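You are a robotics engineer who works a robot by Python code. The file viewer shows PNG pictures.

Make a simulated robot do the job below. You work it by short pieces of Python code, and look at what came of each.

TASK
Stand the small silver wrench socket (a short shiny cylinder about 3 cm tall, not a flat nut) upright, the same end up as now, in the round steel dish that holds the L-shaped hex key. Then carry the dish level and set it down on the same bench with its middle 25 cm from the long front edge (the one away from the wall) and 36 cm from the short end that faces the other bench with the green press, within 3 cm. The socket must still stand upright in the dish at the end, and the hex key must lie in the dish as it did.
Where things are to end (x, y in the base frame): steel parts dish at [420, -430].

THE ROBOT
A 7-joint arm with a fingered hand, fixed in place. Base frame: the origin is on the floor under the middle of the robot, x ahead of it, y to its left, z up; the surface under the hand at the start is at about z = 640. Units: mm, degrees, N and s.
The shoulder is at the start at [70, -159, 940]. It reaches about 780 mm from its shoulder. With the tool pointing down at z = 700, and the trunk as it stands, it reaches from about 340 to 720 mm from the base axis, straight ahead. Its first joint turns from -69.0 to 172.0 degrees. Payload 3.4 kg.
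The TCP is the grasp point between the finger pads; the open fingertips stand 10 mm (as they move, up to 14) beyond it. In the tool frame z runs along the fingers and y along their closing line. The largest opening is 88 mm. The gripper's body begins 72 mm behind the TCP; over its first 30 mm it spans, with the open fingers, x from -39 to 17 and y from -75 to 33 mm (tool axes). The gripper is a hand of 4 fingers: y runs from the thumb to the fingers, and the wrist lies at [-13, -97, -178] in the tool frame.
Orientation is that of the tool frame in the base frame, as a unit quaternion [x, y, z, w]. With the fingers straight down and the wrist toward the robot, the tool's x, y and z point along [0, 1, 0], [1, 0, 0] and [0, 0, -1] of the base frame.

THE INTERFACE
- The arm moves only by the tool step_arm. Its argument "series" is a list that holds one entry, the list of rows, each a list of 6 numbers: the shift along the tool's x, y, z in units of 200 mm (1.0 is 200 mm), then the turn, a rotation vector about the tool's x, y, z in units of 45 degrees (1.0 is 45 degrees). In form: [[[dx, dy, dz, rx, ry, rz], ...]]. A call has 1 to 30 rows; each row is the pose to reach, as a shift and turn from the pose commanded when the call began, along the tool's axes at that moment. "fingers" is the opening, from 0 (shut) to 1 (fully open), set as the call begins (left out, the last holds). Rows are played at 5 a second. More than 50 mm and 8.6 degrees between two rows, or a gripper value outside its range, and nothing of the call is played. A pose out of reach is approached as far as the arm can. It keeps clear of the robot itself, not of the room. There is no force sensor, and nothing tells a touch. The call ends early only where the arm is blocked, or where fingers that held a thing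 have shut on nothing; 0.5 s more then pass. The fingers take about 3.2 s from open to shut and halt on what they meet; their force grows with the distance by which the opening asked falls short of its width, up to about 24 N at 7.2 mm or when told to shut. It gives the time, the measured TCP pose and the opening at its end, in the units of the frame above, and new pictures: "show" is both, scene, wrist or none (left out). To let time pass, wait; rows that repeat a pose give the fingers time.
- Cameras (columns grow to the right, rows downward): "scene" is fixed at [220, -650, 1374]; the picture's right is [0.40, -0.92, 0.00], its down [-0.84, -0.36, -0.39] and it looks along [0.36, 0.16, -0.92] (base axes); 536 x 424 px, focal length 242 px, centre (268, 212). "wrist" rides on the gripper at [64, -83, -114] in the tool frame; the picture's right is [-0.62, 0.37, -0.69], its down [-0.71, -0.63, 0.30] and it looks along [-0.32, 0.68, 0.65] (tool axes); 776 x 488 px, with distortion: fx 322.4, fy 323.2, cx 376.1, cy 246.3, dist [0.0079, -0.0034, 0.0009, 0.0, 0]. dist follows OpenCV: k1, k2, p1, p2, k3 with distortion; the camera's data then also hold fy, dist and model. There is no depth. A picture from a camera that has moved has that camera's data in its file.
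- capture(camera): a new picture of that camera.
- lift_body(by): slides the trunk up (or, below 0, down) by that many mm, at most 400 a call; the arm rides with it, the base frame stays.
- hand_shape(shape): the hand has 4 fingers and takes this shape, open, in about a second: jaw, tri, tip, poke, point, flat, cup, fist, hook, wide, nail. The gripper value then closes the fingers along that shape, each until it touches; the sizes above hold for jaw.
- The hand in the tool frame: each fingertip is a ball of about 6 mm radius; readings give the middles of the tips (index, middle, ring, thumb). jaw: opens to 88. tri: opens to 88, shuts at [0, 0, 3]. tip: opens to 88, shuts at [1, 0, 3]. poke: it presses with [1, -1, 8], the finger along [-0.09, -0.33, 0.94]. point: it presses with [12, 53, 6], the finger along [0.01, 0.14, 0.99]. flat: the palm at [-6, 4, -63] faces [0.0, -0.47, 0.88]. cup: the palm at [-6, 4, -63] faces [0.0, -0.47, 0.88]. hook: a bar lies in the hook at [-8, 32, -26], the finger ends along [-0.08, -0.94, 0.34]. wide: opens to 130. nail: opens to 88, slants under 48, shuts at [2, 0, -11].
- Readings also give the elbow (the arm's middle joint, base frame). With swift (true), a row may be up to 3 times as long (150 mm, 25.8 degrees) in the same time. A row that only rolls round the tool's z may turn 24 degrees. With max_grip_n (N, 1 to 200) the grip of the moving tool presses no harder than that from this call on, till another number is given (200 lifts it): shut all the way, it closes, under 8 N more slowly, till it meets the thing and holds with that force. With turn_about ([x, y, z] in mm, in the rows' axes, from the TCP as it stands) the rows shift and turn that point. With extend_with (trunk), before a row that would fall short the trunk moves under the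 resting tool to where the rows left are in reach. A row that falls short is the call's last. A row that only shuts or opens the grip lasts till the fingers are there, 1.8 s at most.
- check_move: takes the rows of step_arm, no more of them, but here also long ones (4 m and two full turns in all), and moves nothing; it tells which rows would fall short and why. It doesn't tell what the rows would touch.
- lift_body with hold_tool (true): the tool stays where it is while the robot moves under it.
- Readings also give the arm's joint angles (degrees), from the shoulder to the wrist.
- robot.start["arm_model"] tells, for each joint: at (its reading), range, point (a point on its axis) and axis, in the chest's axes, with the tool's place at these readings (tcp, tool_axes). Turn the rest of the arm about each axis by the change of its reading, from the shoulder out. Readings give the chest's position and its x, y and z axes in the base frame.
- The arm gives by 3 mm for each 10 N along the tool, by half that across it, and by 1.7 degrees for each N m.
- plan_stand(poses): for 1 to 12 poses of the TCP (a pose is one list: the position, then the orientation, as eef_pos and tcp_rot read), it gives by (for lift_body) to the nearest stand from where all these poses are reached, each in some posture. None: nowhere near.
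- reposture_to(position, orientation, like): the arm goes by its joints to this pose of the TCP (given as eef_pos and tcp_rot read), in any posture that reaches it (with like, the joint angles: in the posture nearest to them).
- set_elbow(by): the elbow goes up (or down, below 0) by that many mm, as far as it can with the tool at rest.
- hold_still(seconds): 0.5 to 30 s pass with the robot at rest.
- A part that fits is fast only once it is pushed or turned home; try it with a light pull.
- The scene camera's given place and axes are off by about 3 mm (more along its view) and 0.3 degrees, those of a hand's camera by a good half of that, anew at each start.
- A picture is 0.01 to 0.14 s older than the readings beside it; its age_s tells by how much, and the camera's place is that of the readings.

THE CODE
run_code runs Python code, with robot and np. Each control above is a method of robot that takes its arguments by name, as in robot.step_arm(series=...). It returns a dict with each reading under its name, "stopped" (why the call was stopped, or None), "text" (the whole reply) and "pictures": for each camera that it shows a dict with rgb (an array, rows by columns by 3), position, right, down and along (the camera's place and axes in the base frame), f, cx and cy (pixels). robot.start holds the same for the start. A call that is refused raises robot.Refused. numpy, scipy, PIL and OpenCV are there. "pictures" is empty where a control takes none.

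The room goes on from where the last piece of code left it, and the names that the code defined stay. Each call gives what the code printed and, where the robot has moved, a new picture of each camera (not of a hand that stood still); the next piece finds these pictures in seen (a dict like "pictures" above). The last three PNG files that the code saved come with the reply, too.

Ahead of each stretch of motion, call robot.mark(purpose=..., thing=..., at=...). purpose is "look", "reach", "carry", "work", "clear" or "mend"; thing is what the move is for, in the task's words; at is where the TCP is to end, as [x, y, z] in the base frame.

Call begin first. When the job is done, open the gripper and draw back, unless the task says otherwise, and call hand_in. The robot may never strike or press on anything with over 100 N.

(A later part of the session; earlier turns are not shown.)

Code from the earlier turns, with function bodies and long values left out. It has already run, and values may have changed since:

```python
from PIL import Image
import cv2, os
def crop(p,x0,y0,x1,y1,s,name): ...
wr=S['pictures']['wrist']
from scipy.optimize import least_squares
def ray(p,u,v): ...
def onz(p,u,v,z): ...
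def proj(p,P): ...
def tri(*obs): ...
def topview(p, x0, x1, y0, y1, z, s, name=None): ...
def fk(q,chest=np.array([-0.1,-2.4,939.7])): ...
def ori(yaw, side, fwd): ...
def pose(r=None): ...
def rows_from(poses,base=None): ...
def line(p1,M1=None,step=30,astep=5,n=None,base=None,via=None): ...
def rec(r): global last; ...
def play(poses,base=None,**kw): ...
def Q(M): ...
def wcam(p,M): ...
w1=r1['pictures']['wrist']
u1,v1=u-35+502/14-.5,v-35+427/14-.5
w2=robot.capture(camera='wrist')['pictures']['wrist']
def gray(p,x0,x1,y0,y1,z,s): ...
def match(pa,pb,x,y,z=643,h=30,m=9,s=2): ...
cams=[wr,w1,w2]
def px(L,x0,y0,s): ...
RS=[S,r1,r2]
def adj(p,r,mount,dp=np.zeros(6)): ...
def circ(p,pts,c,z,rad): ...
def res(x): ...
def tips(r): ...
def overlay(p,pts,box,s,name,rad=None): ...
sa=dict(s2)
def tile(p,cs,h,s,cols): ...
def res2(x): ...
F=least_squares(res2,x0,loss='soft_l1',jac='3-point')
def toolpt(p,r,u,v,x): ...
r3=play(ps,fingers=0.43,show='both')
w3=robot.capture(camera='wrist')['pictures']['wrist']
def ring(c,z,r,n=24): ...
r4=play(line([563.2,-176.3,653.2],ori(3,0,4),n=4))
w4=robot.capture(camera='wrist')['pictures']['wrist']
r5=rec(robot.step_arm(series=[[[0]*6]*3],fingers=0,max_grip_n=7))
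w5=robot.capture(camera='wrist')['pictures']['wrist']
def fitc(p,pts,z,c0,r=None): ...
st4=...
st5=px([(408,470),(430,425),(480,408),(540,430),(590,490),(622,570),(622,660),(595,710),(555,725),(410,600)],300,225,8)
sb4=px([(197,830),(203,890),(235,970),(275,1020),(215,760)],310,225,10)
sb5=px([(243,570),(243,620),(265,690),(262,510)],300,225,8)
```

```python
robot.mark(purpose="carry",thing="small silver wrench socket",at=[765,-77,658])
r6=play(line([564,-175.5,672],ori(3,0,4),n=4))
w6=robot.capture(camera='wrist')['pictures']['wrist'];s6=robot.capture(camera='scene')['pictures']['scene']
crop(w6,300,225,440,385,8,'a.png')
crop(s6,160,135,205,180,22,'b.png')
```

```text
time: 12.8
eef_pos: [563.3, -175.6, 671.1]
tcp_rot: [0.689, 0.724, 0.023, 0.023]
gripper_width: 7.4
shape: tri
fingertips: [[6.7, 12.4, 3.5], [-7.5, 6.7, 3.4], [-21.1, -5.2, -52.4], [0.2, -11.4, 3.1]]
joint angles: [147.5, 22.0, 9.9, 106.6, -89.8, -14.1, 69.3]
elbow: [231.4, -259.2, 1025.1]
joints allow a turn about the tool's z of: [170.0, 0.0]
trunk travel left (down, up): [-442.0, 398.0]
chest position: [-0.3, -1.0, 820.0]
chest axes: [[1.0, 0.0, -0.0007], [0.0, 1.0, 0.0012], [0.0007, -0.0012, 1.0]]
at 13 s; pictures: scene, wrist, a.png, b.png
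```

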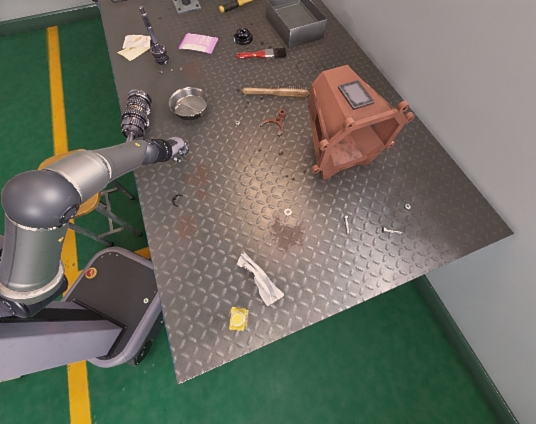

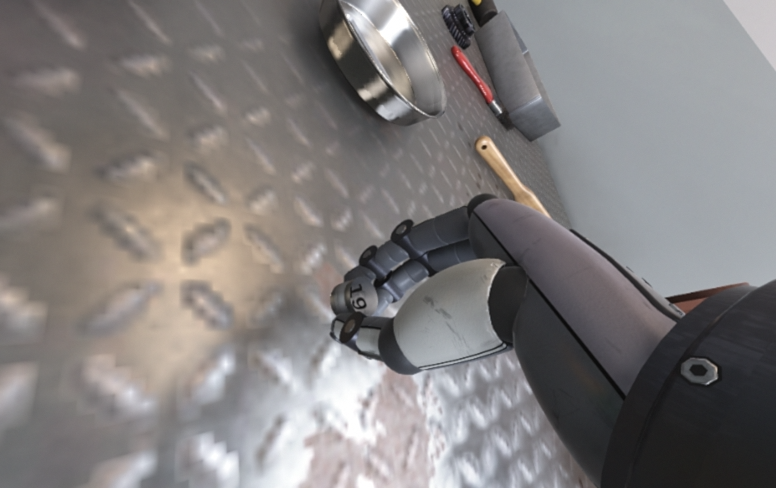

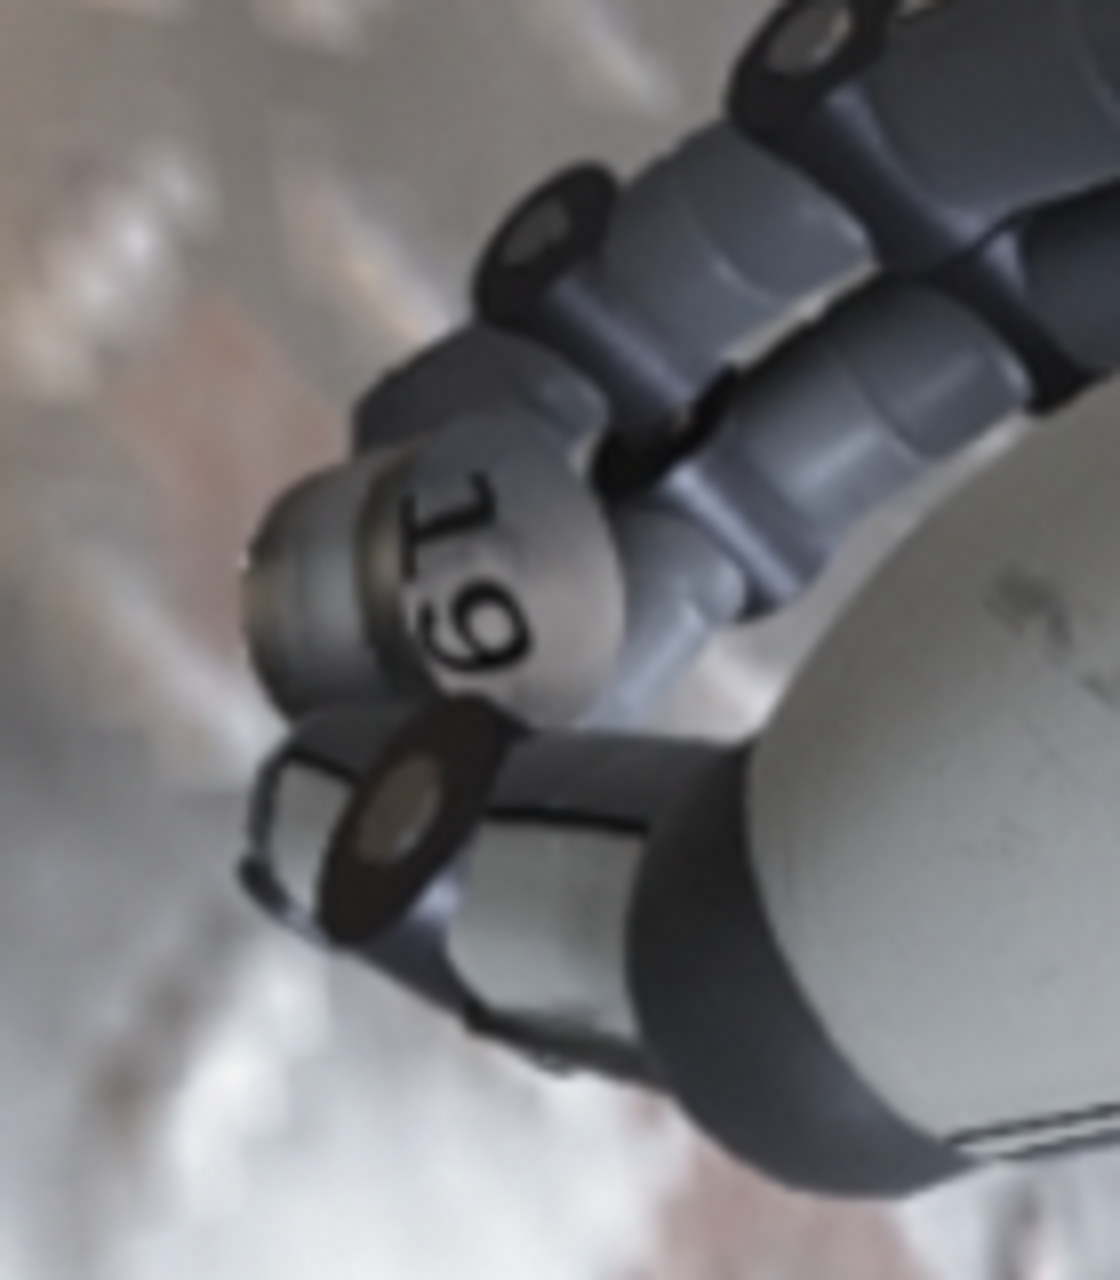

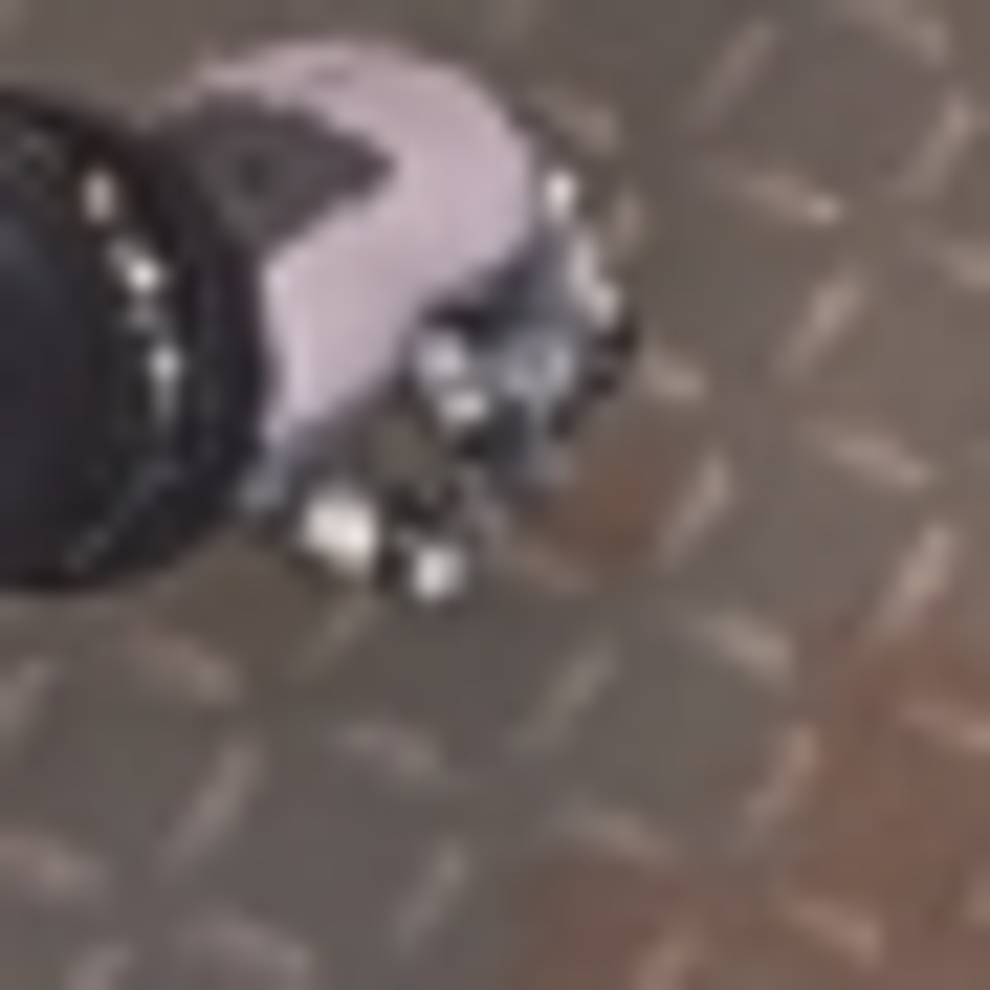

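```python
ps=line([761,-77,702],ori(3,0,12),via=[[570,-172,720],[720,-97,725]],step=30)
print(robot.check_move(series=[rows_from(ps)])['text'])
r7=play(ps)
w7=robot.capture(camera='wrist')['pictures']['wrist'];s7=robot.capture(camera='scene')['pictures']['scene']
crop(w7,180,120,480,400,4,'a.png')
crop(s7,150,70,220,130,16,'b.png')
topview(w7,700,900,-180,20,646,5,'c.png');
```

```text
every row is in reach
fingertips at the last pose, as now bent (base frame): [[773.0, -69.0, 703.0], [769.0, -84.0, 702.0], [746.0, -99.0, 754.0], [751.0, -77.0, 698.0]]
time: 15.4
eef_pos: [754.6, -80.0, 706.8]
tcp_rot: [0.685, 0.722, 0.074, 0.071]
gripper_width: 0.1
shape: tri
fingertips: [[6.8, 3.6, 3.2], [-7.3, 2.0, 2.9], [-20.3, -6.2, -48.7], [0.4, -3.1, 2.2]]
joint angles: [109.9, 6.3, 39.0, 38.8, -60.0, -33.5, 27.7]
elbow: [338.0, -173.1, 897.3]
joints allow a turn about the tool's z of: [30.0, -20.0]
trunk travel left (down, up): [-442.0, 398.0]
chest position: [0.0, -0.6, 820.0]
chest axes: [[1.0, 0.0, -0.0011], [0.0, 1.0, 0.0008], [0.0011, -0.0008, 1.0]]
stopped in row 11: the held thing left the tool; the commanded pose is now the measured one
at 15 s; pictures: scene, wrist, a.png, b.png, c.png
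```

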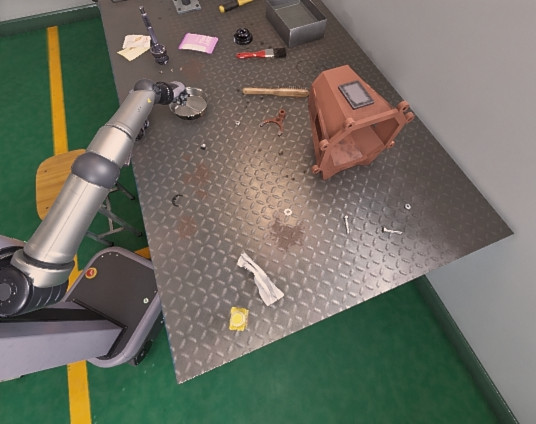

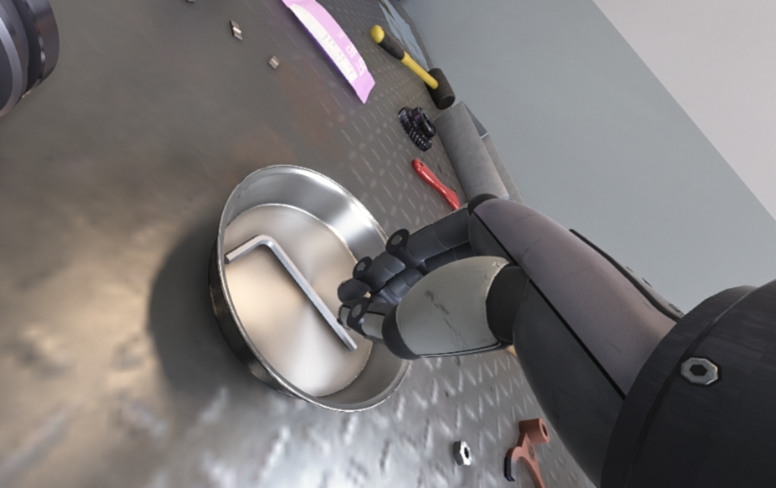

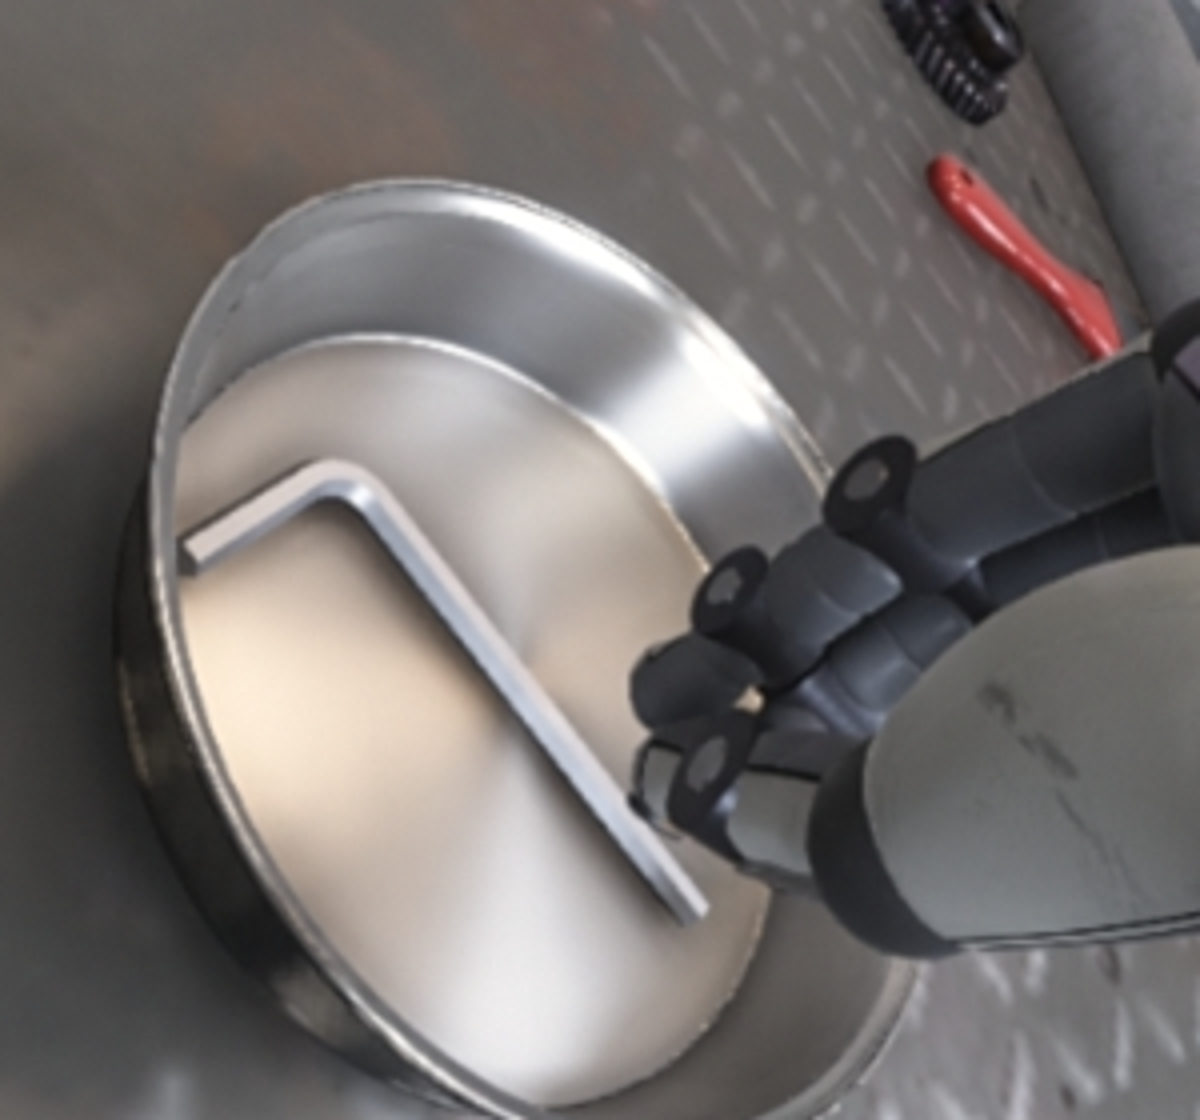

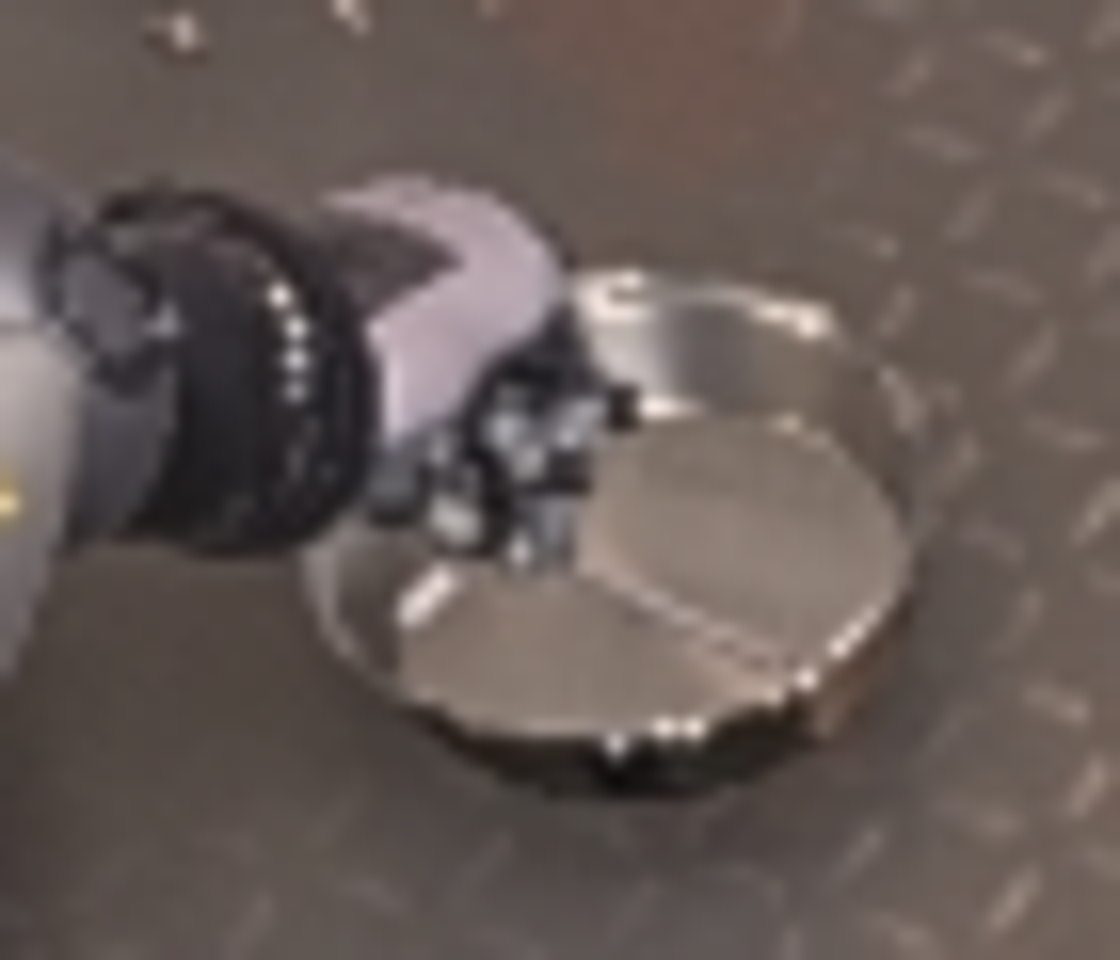

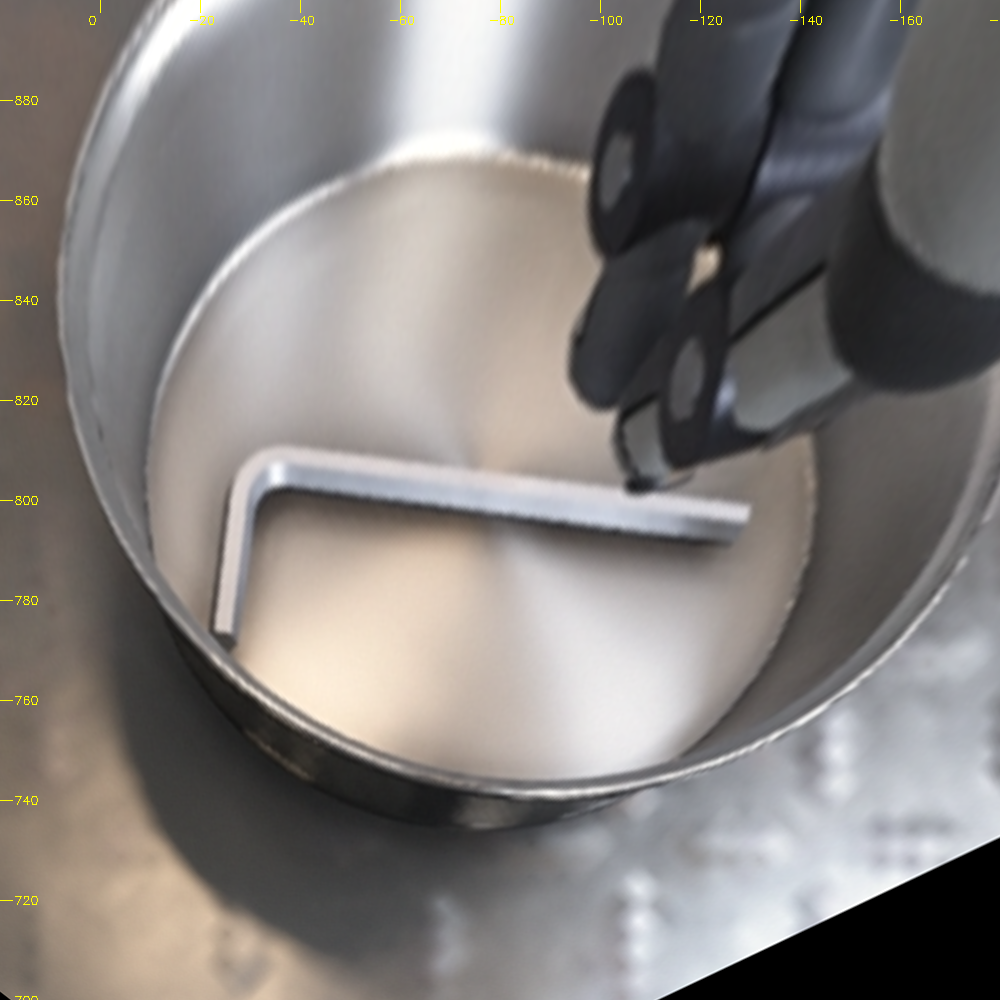

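```python
def cap(c,n=1):
    L=[robot.capture(camera=c)['pictures'][c] for i in range(n)];d=dict(L[-1]);d['rgb']=np.mean([l['rgb'].astype('f') for l in L],0).round().astype('uint8');return d
s7b=cap('scene',5)
Image.fromarray(np.hstack([tile(s7,[(203,146)],12,22,1),tile(s7b,[(203,146)],12,22,1),tile(sa,[(183,161)],12,22,1)])).save('a.png')
print(onz(s7b,203,146,649),onz(sa,183,161,649))
topview(s7b,520,740,-300,-80,649,5,'b.png');
```

```text
[ 653.61 -201.18  649.  ] [ 567.24 -168.21  649.  ]
at 15 s; pictures: a.png, b.png
```

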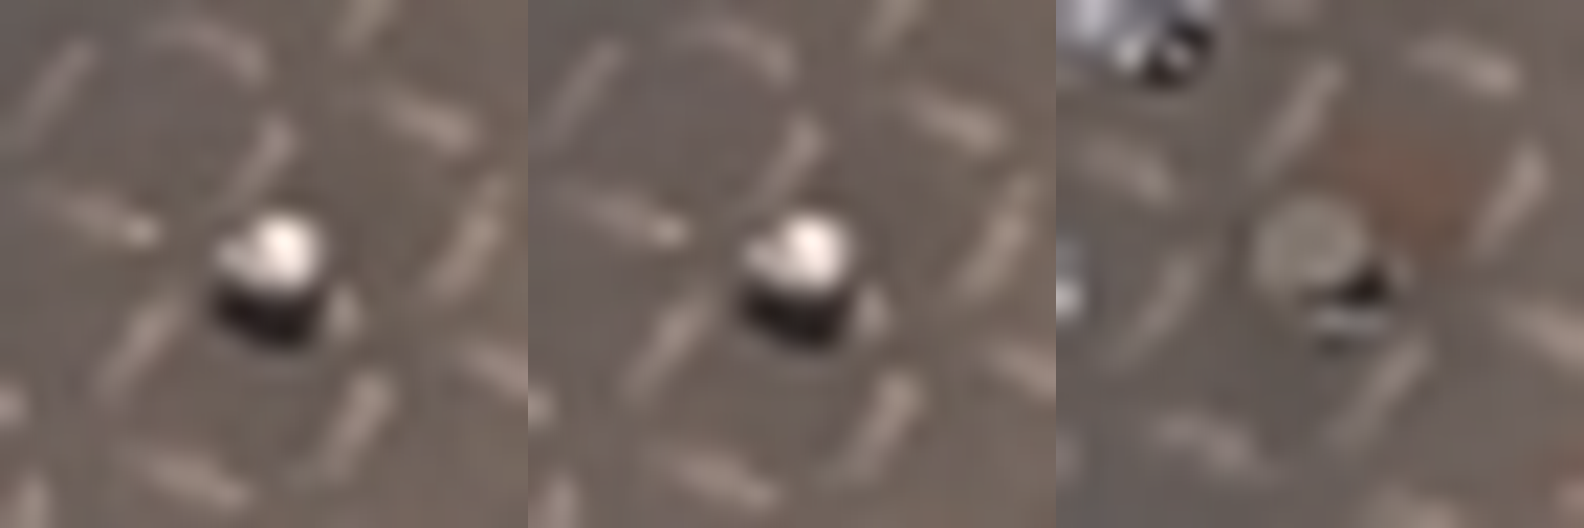

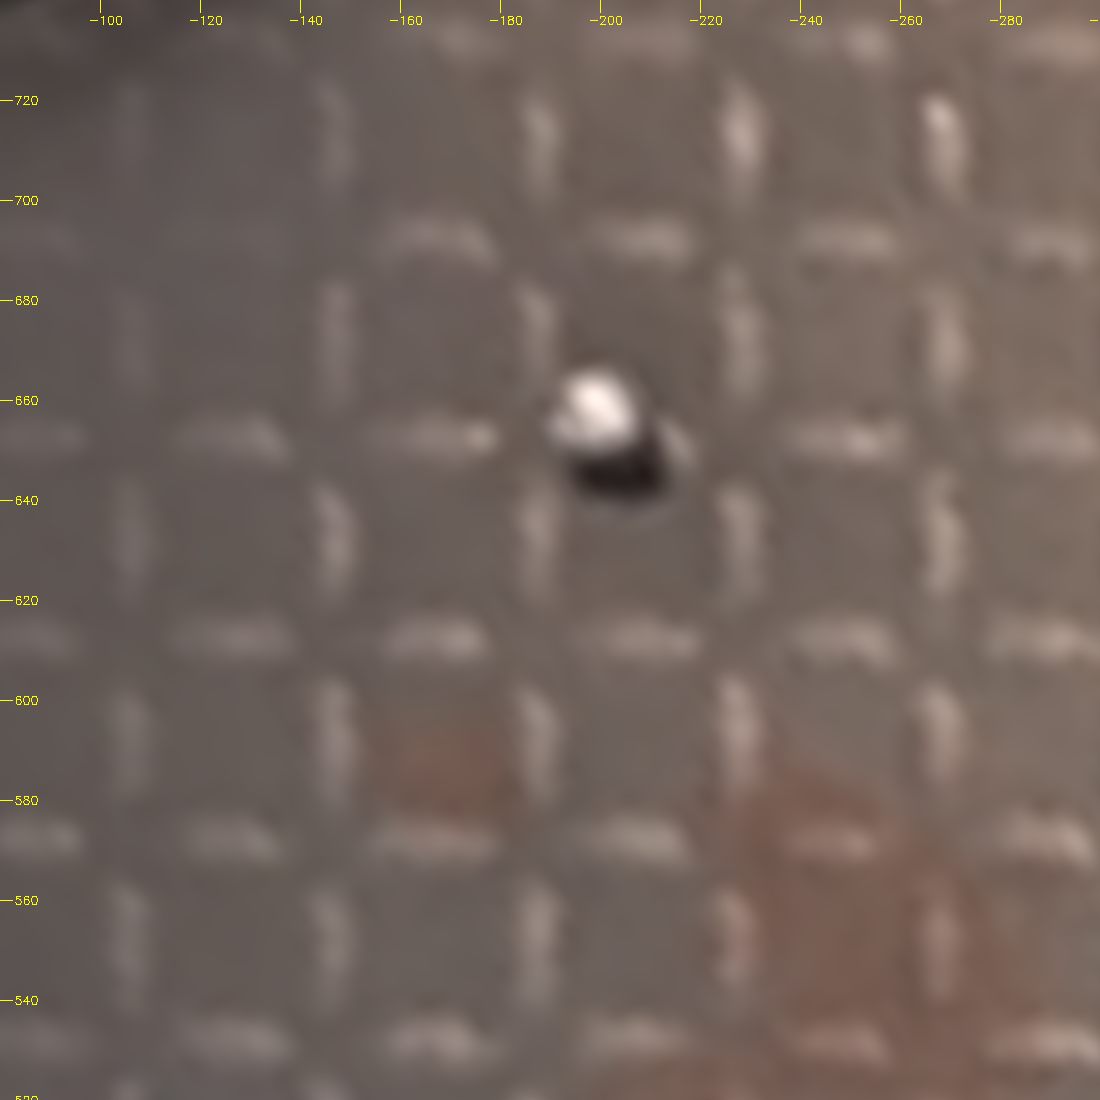

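```python
robot.mark(purpose="mend",thing="small silver wrench socket",at=[640,-208,705])
r8=play(line([640,-208,705],ori(0,0,6),via=[[700,-140,725]],step=35),fingers=0.5,max_grip_n=200)
w8=cap('wrist',3)
u,v=proj(w8,[650,-209,650])[0].astype(int);print(u,v);crop(w8,u-40,v-40,u+40,v+40,14,'a.png')
```

```text
time: 17.6
eef_pos: [641.1, -209.7, 707.5]
tcp_rot: [0.705, 0.707, 0.037, 0.039]
gripper_width: 43.3
shape: tri
fingertips: [[7.5, 28.0, 3.0], [-7.7, 28.4, 2.7], [-21.1, -6.2, -46.1], [0.0, -29.7, 3.4]]
joint angles: [136.9, 28.7, 21.1, 84.5, -69.8, -24.6, 40.4]
elbow: [260.7, -281.7, 986.0]
joints allow a turn about the tool's z of: [100.0, -80.0]
trunk travel left (down, up): [-442.0, 398.0]
chest position: [-0.2, -1.0, 820.4]
chest axes: [[1.0, 0.0, -0.0008], [0.0, 1.0, 0.0013], [0.0008, -0.0013, 1.0]]
296 320
at 18 s; pictures: scene, wrist, a.png
```

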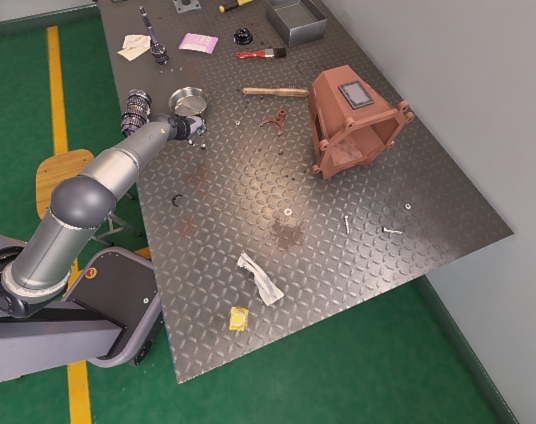

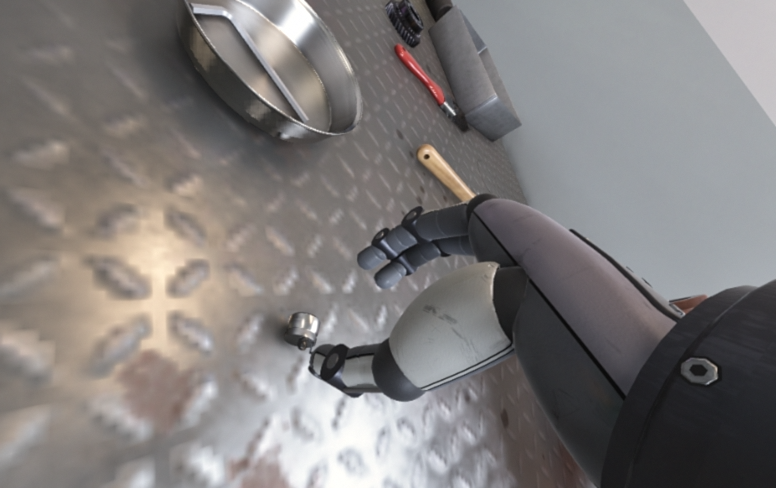

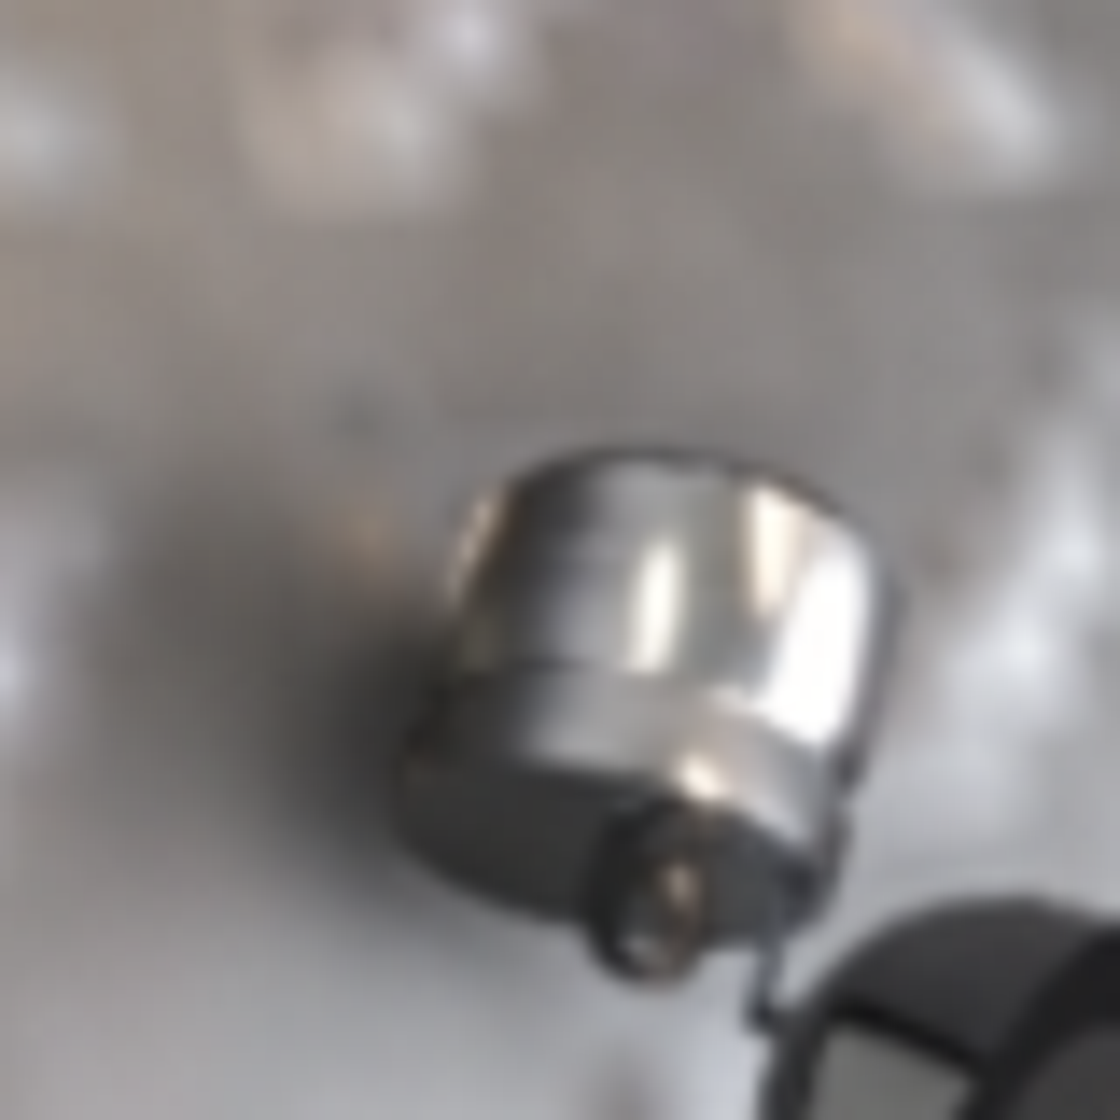

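```python
def A(w,r): return adj(w,r,F.x[:6],F.x[18:24])
C=[adj(cams[i],RS[i],F.x[:6],F.x[6+6*i:12+6*i]) for i in range(3)]
# centre of the 9 in the upright views
o9=[(C[0],*px([(362,378)],150,40,22)[0]),(C[1],*px([(400,517)],u1-502/14+.5,v1-427/14+.5,14)[0]),(C[2],*px([(452,530)],234,278,10)[0]),(A(w3,r3),*px([(428,866)],290,235,10)[0]),(A(w4,r4),*px([(478,884)],310,225,10)[0])]
X,e=tri(*o9);print(X,e,X-[F.x[25],F.x[26],F.x[24]])
X,e=tri(*o9[:3]);print(X,e,X-[F.x[25],F.x[26],F.x[24]])
def big(p,u,v,h,s,g=1):
    a=p['rgb'][v-h:v+h,u-h:u+h].astype('f');a=(255*(a/255)**g).astype('uint8')
    return np.array(Image.fromarray(a).resize((s,s),Image.LANCZOS))
Image.fromarray(np.vstack([np.hstack([big(wr,172,60,25,520,.7),big(w1,186,376,25,520,.7),big(w2,280,328,30,520,.7)]),np.hstack([big(w4,355,306,35,520,.7),big(w6,355,298,35,520,.6),big(w8,303,332,30,520,.6)])])).save('a.png')
topview(w8,610,690,-250,-170,651.5,13,'b.png');
overlay(w7,tips(r7),(300,225,440,385),8,'c.png',6)
```

```text
[ 553.72 -174.36  659.77] [0.1, 0.3, 0.3, 0.7, 0.5] [-8.55  2.29 18.19]
[ 553.4  -174.5   659.94] [0.0, 0.1, 0.1] [-8.87  2.16 18.36]
at 18 s; pictures: a.png, b.png, c.png
```

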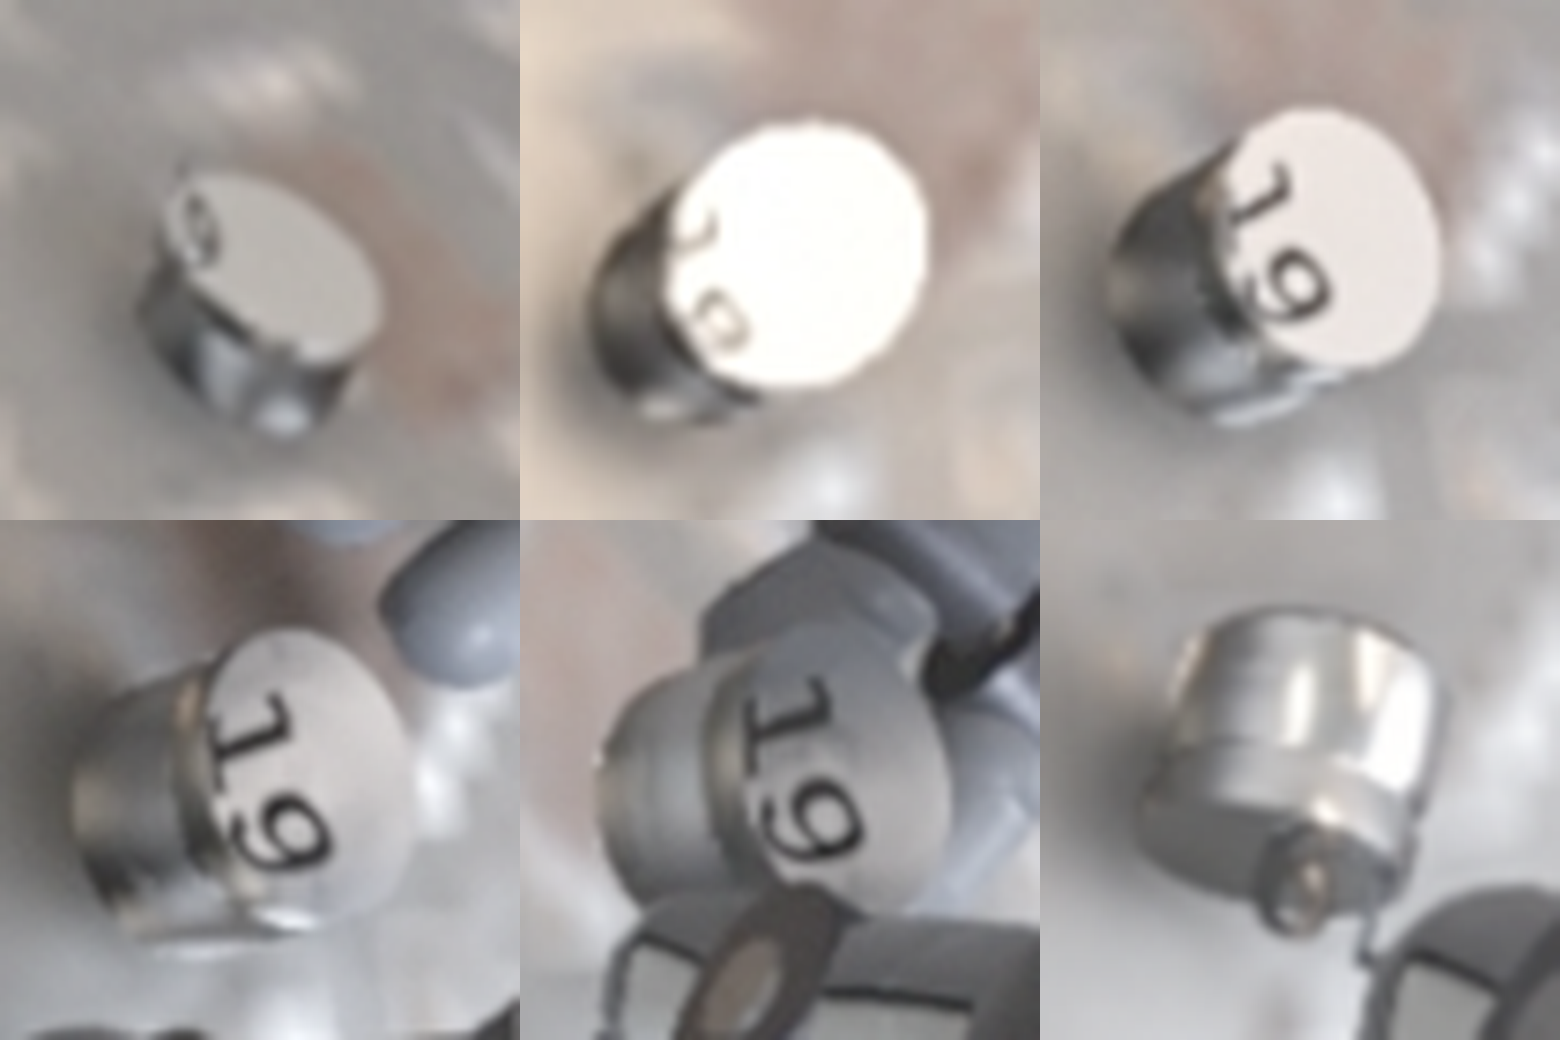

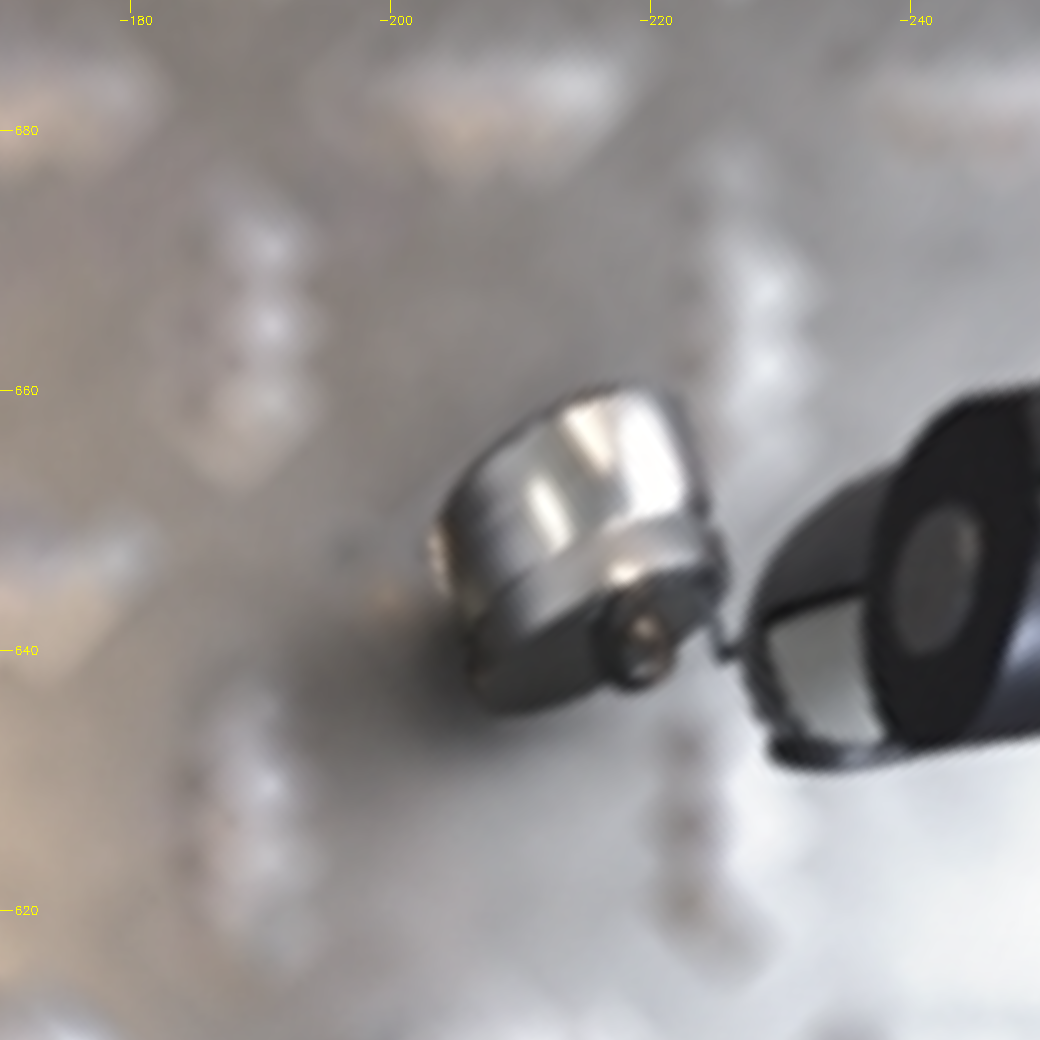

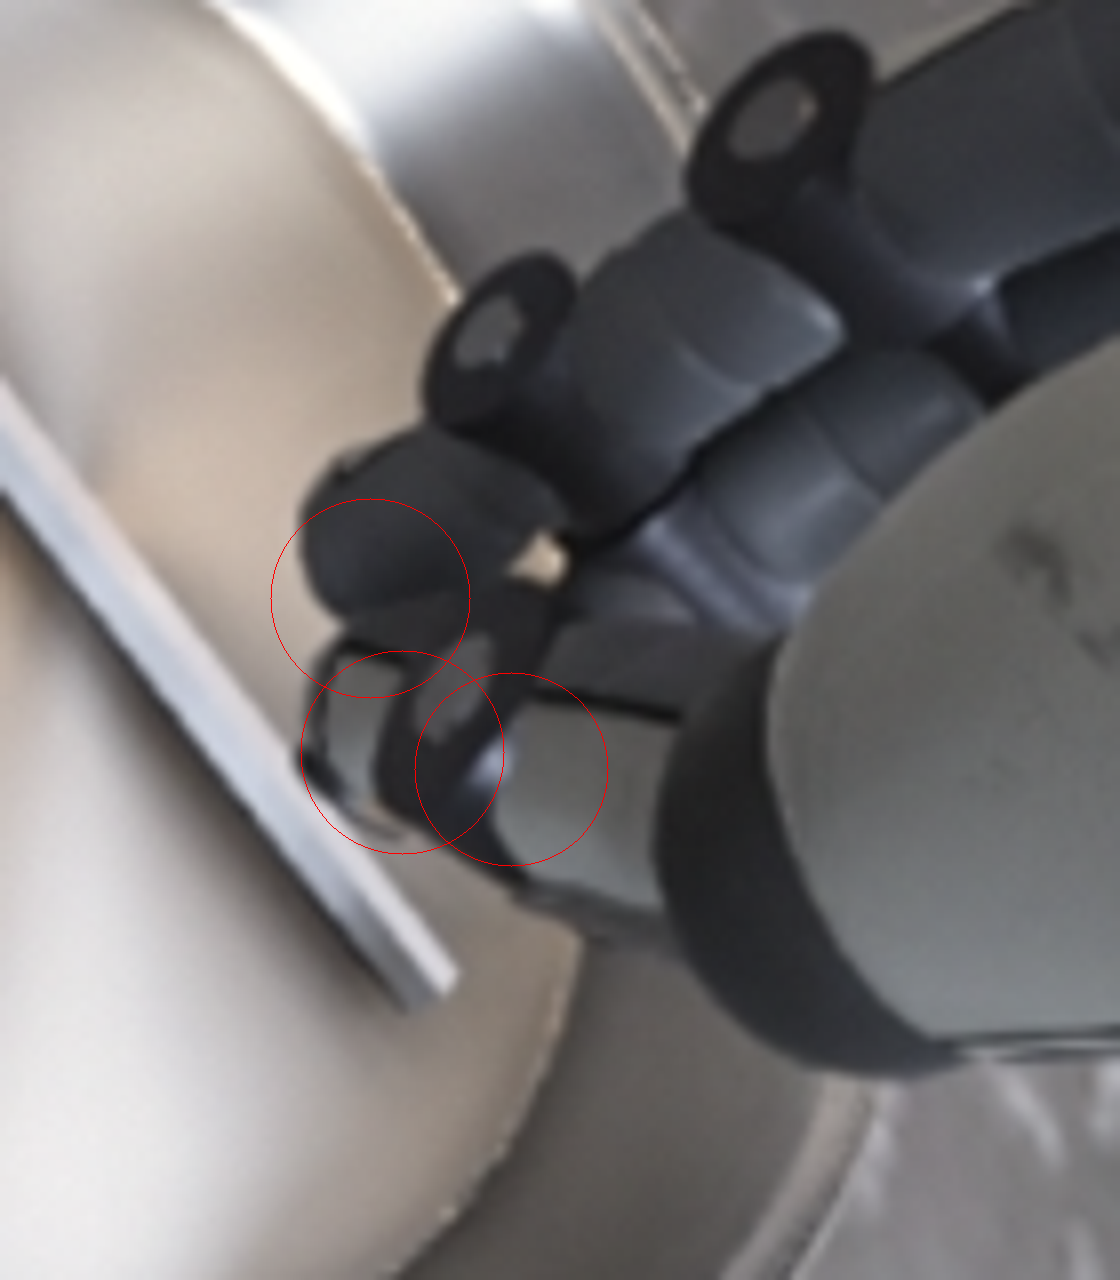

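```python
def enh(p,box,s,lo=0,hi=255,g=1):
    x0,y0,x1,y1=box;a=cv2.resize(p['rgb'][y0:y1,x0:x1].astype('f'),None,fx=s,fy=s,interpolation=cv2.INTER_LANCZOS4)
    return (255*np.clip((a-lo)/(hi-lo),0,1)**g).astype('uint8')
box=(320,260,400,350)
Image.fromarray(enh(w4,box,14,20,220,.8)).save('a.png')
Image.fromarray(enh(w5,box,14,10,150,.8)).save('b.png')
Image.fromarray(enh(w6,box,14,10,150,.8)).save('c.png')
```

```text
at 18 s; pictures: a.png, b.png, c.png
```

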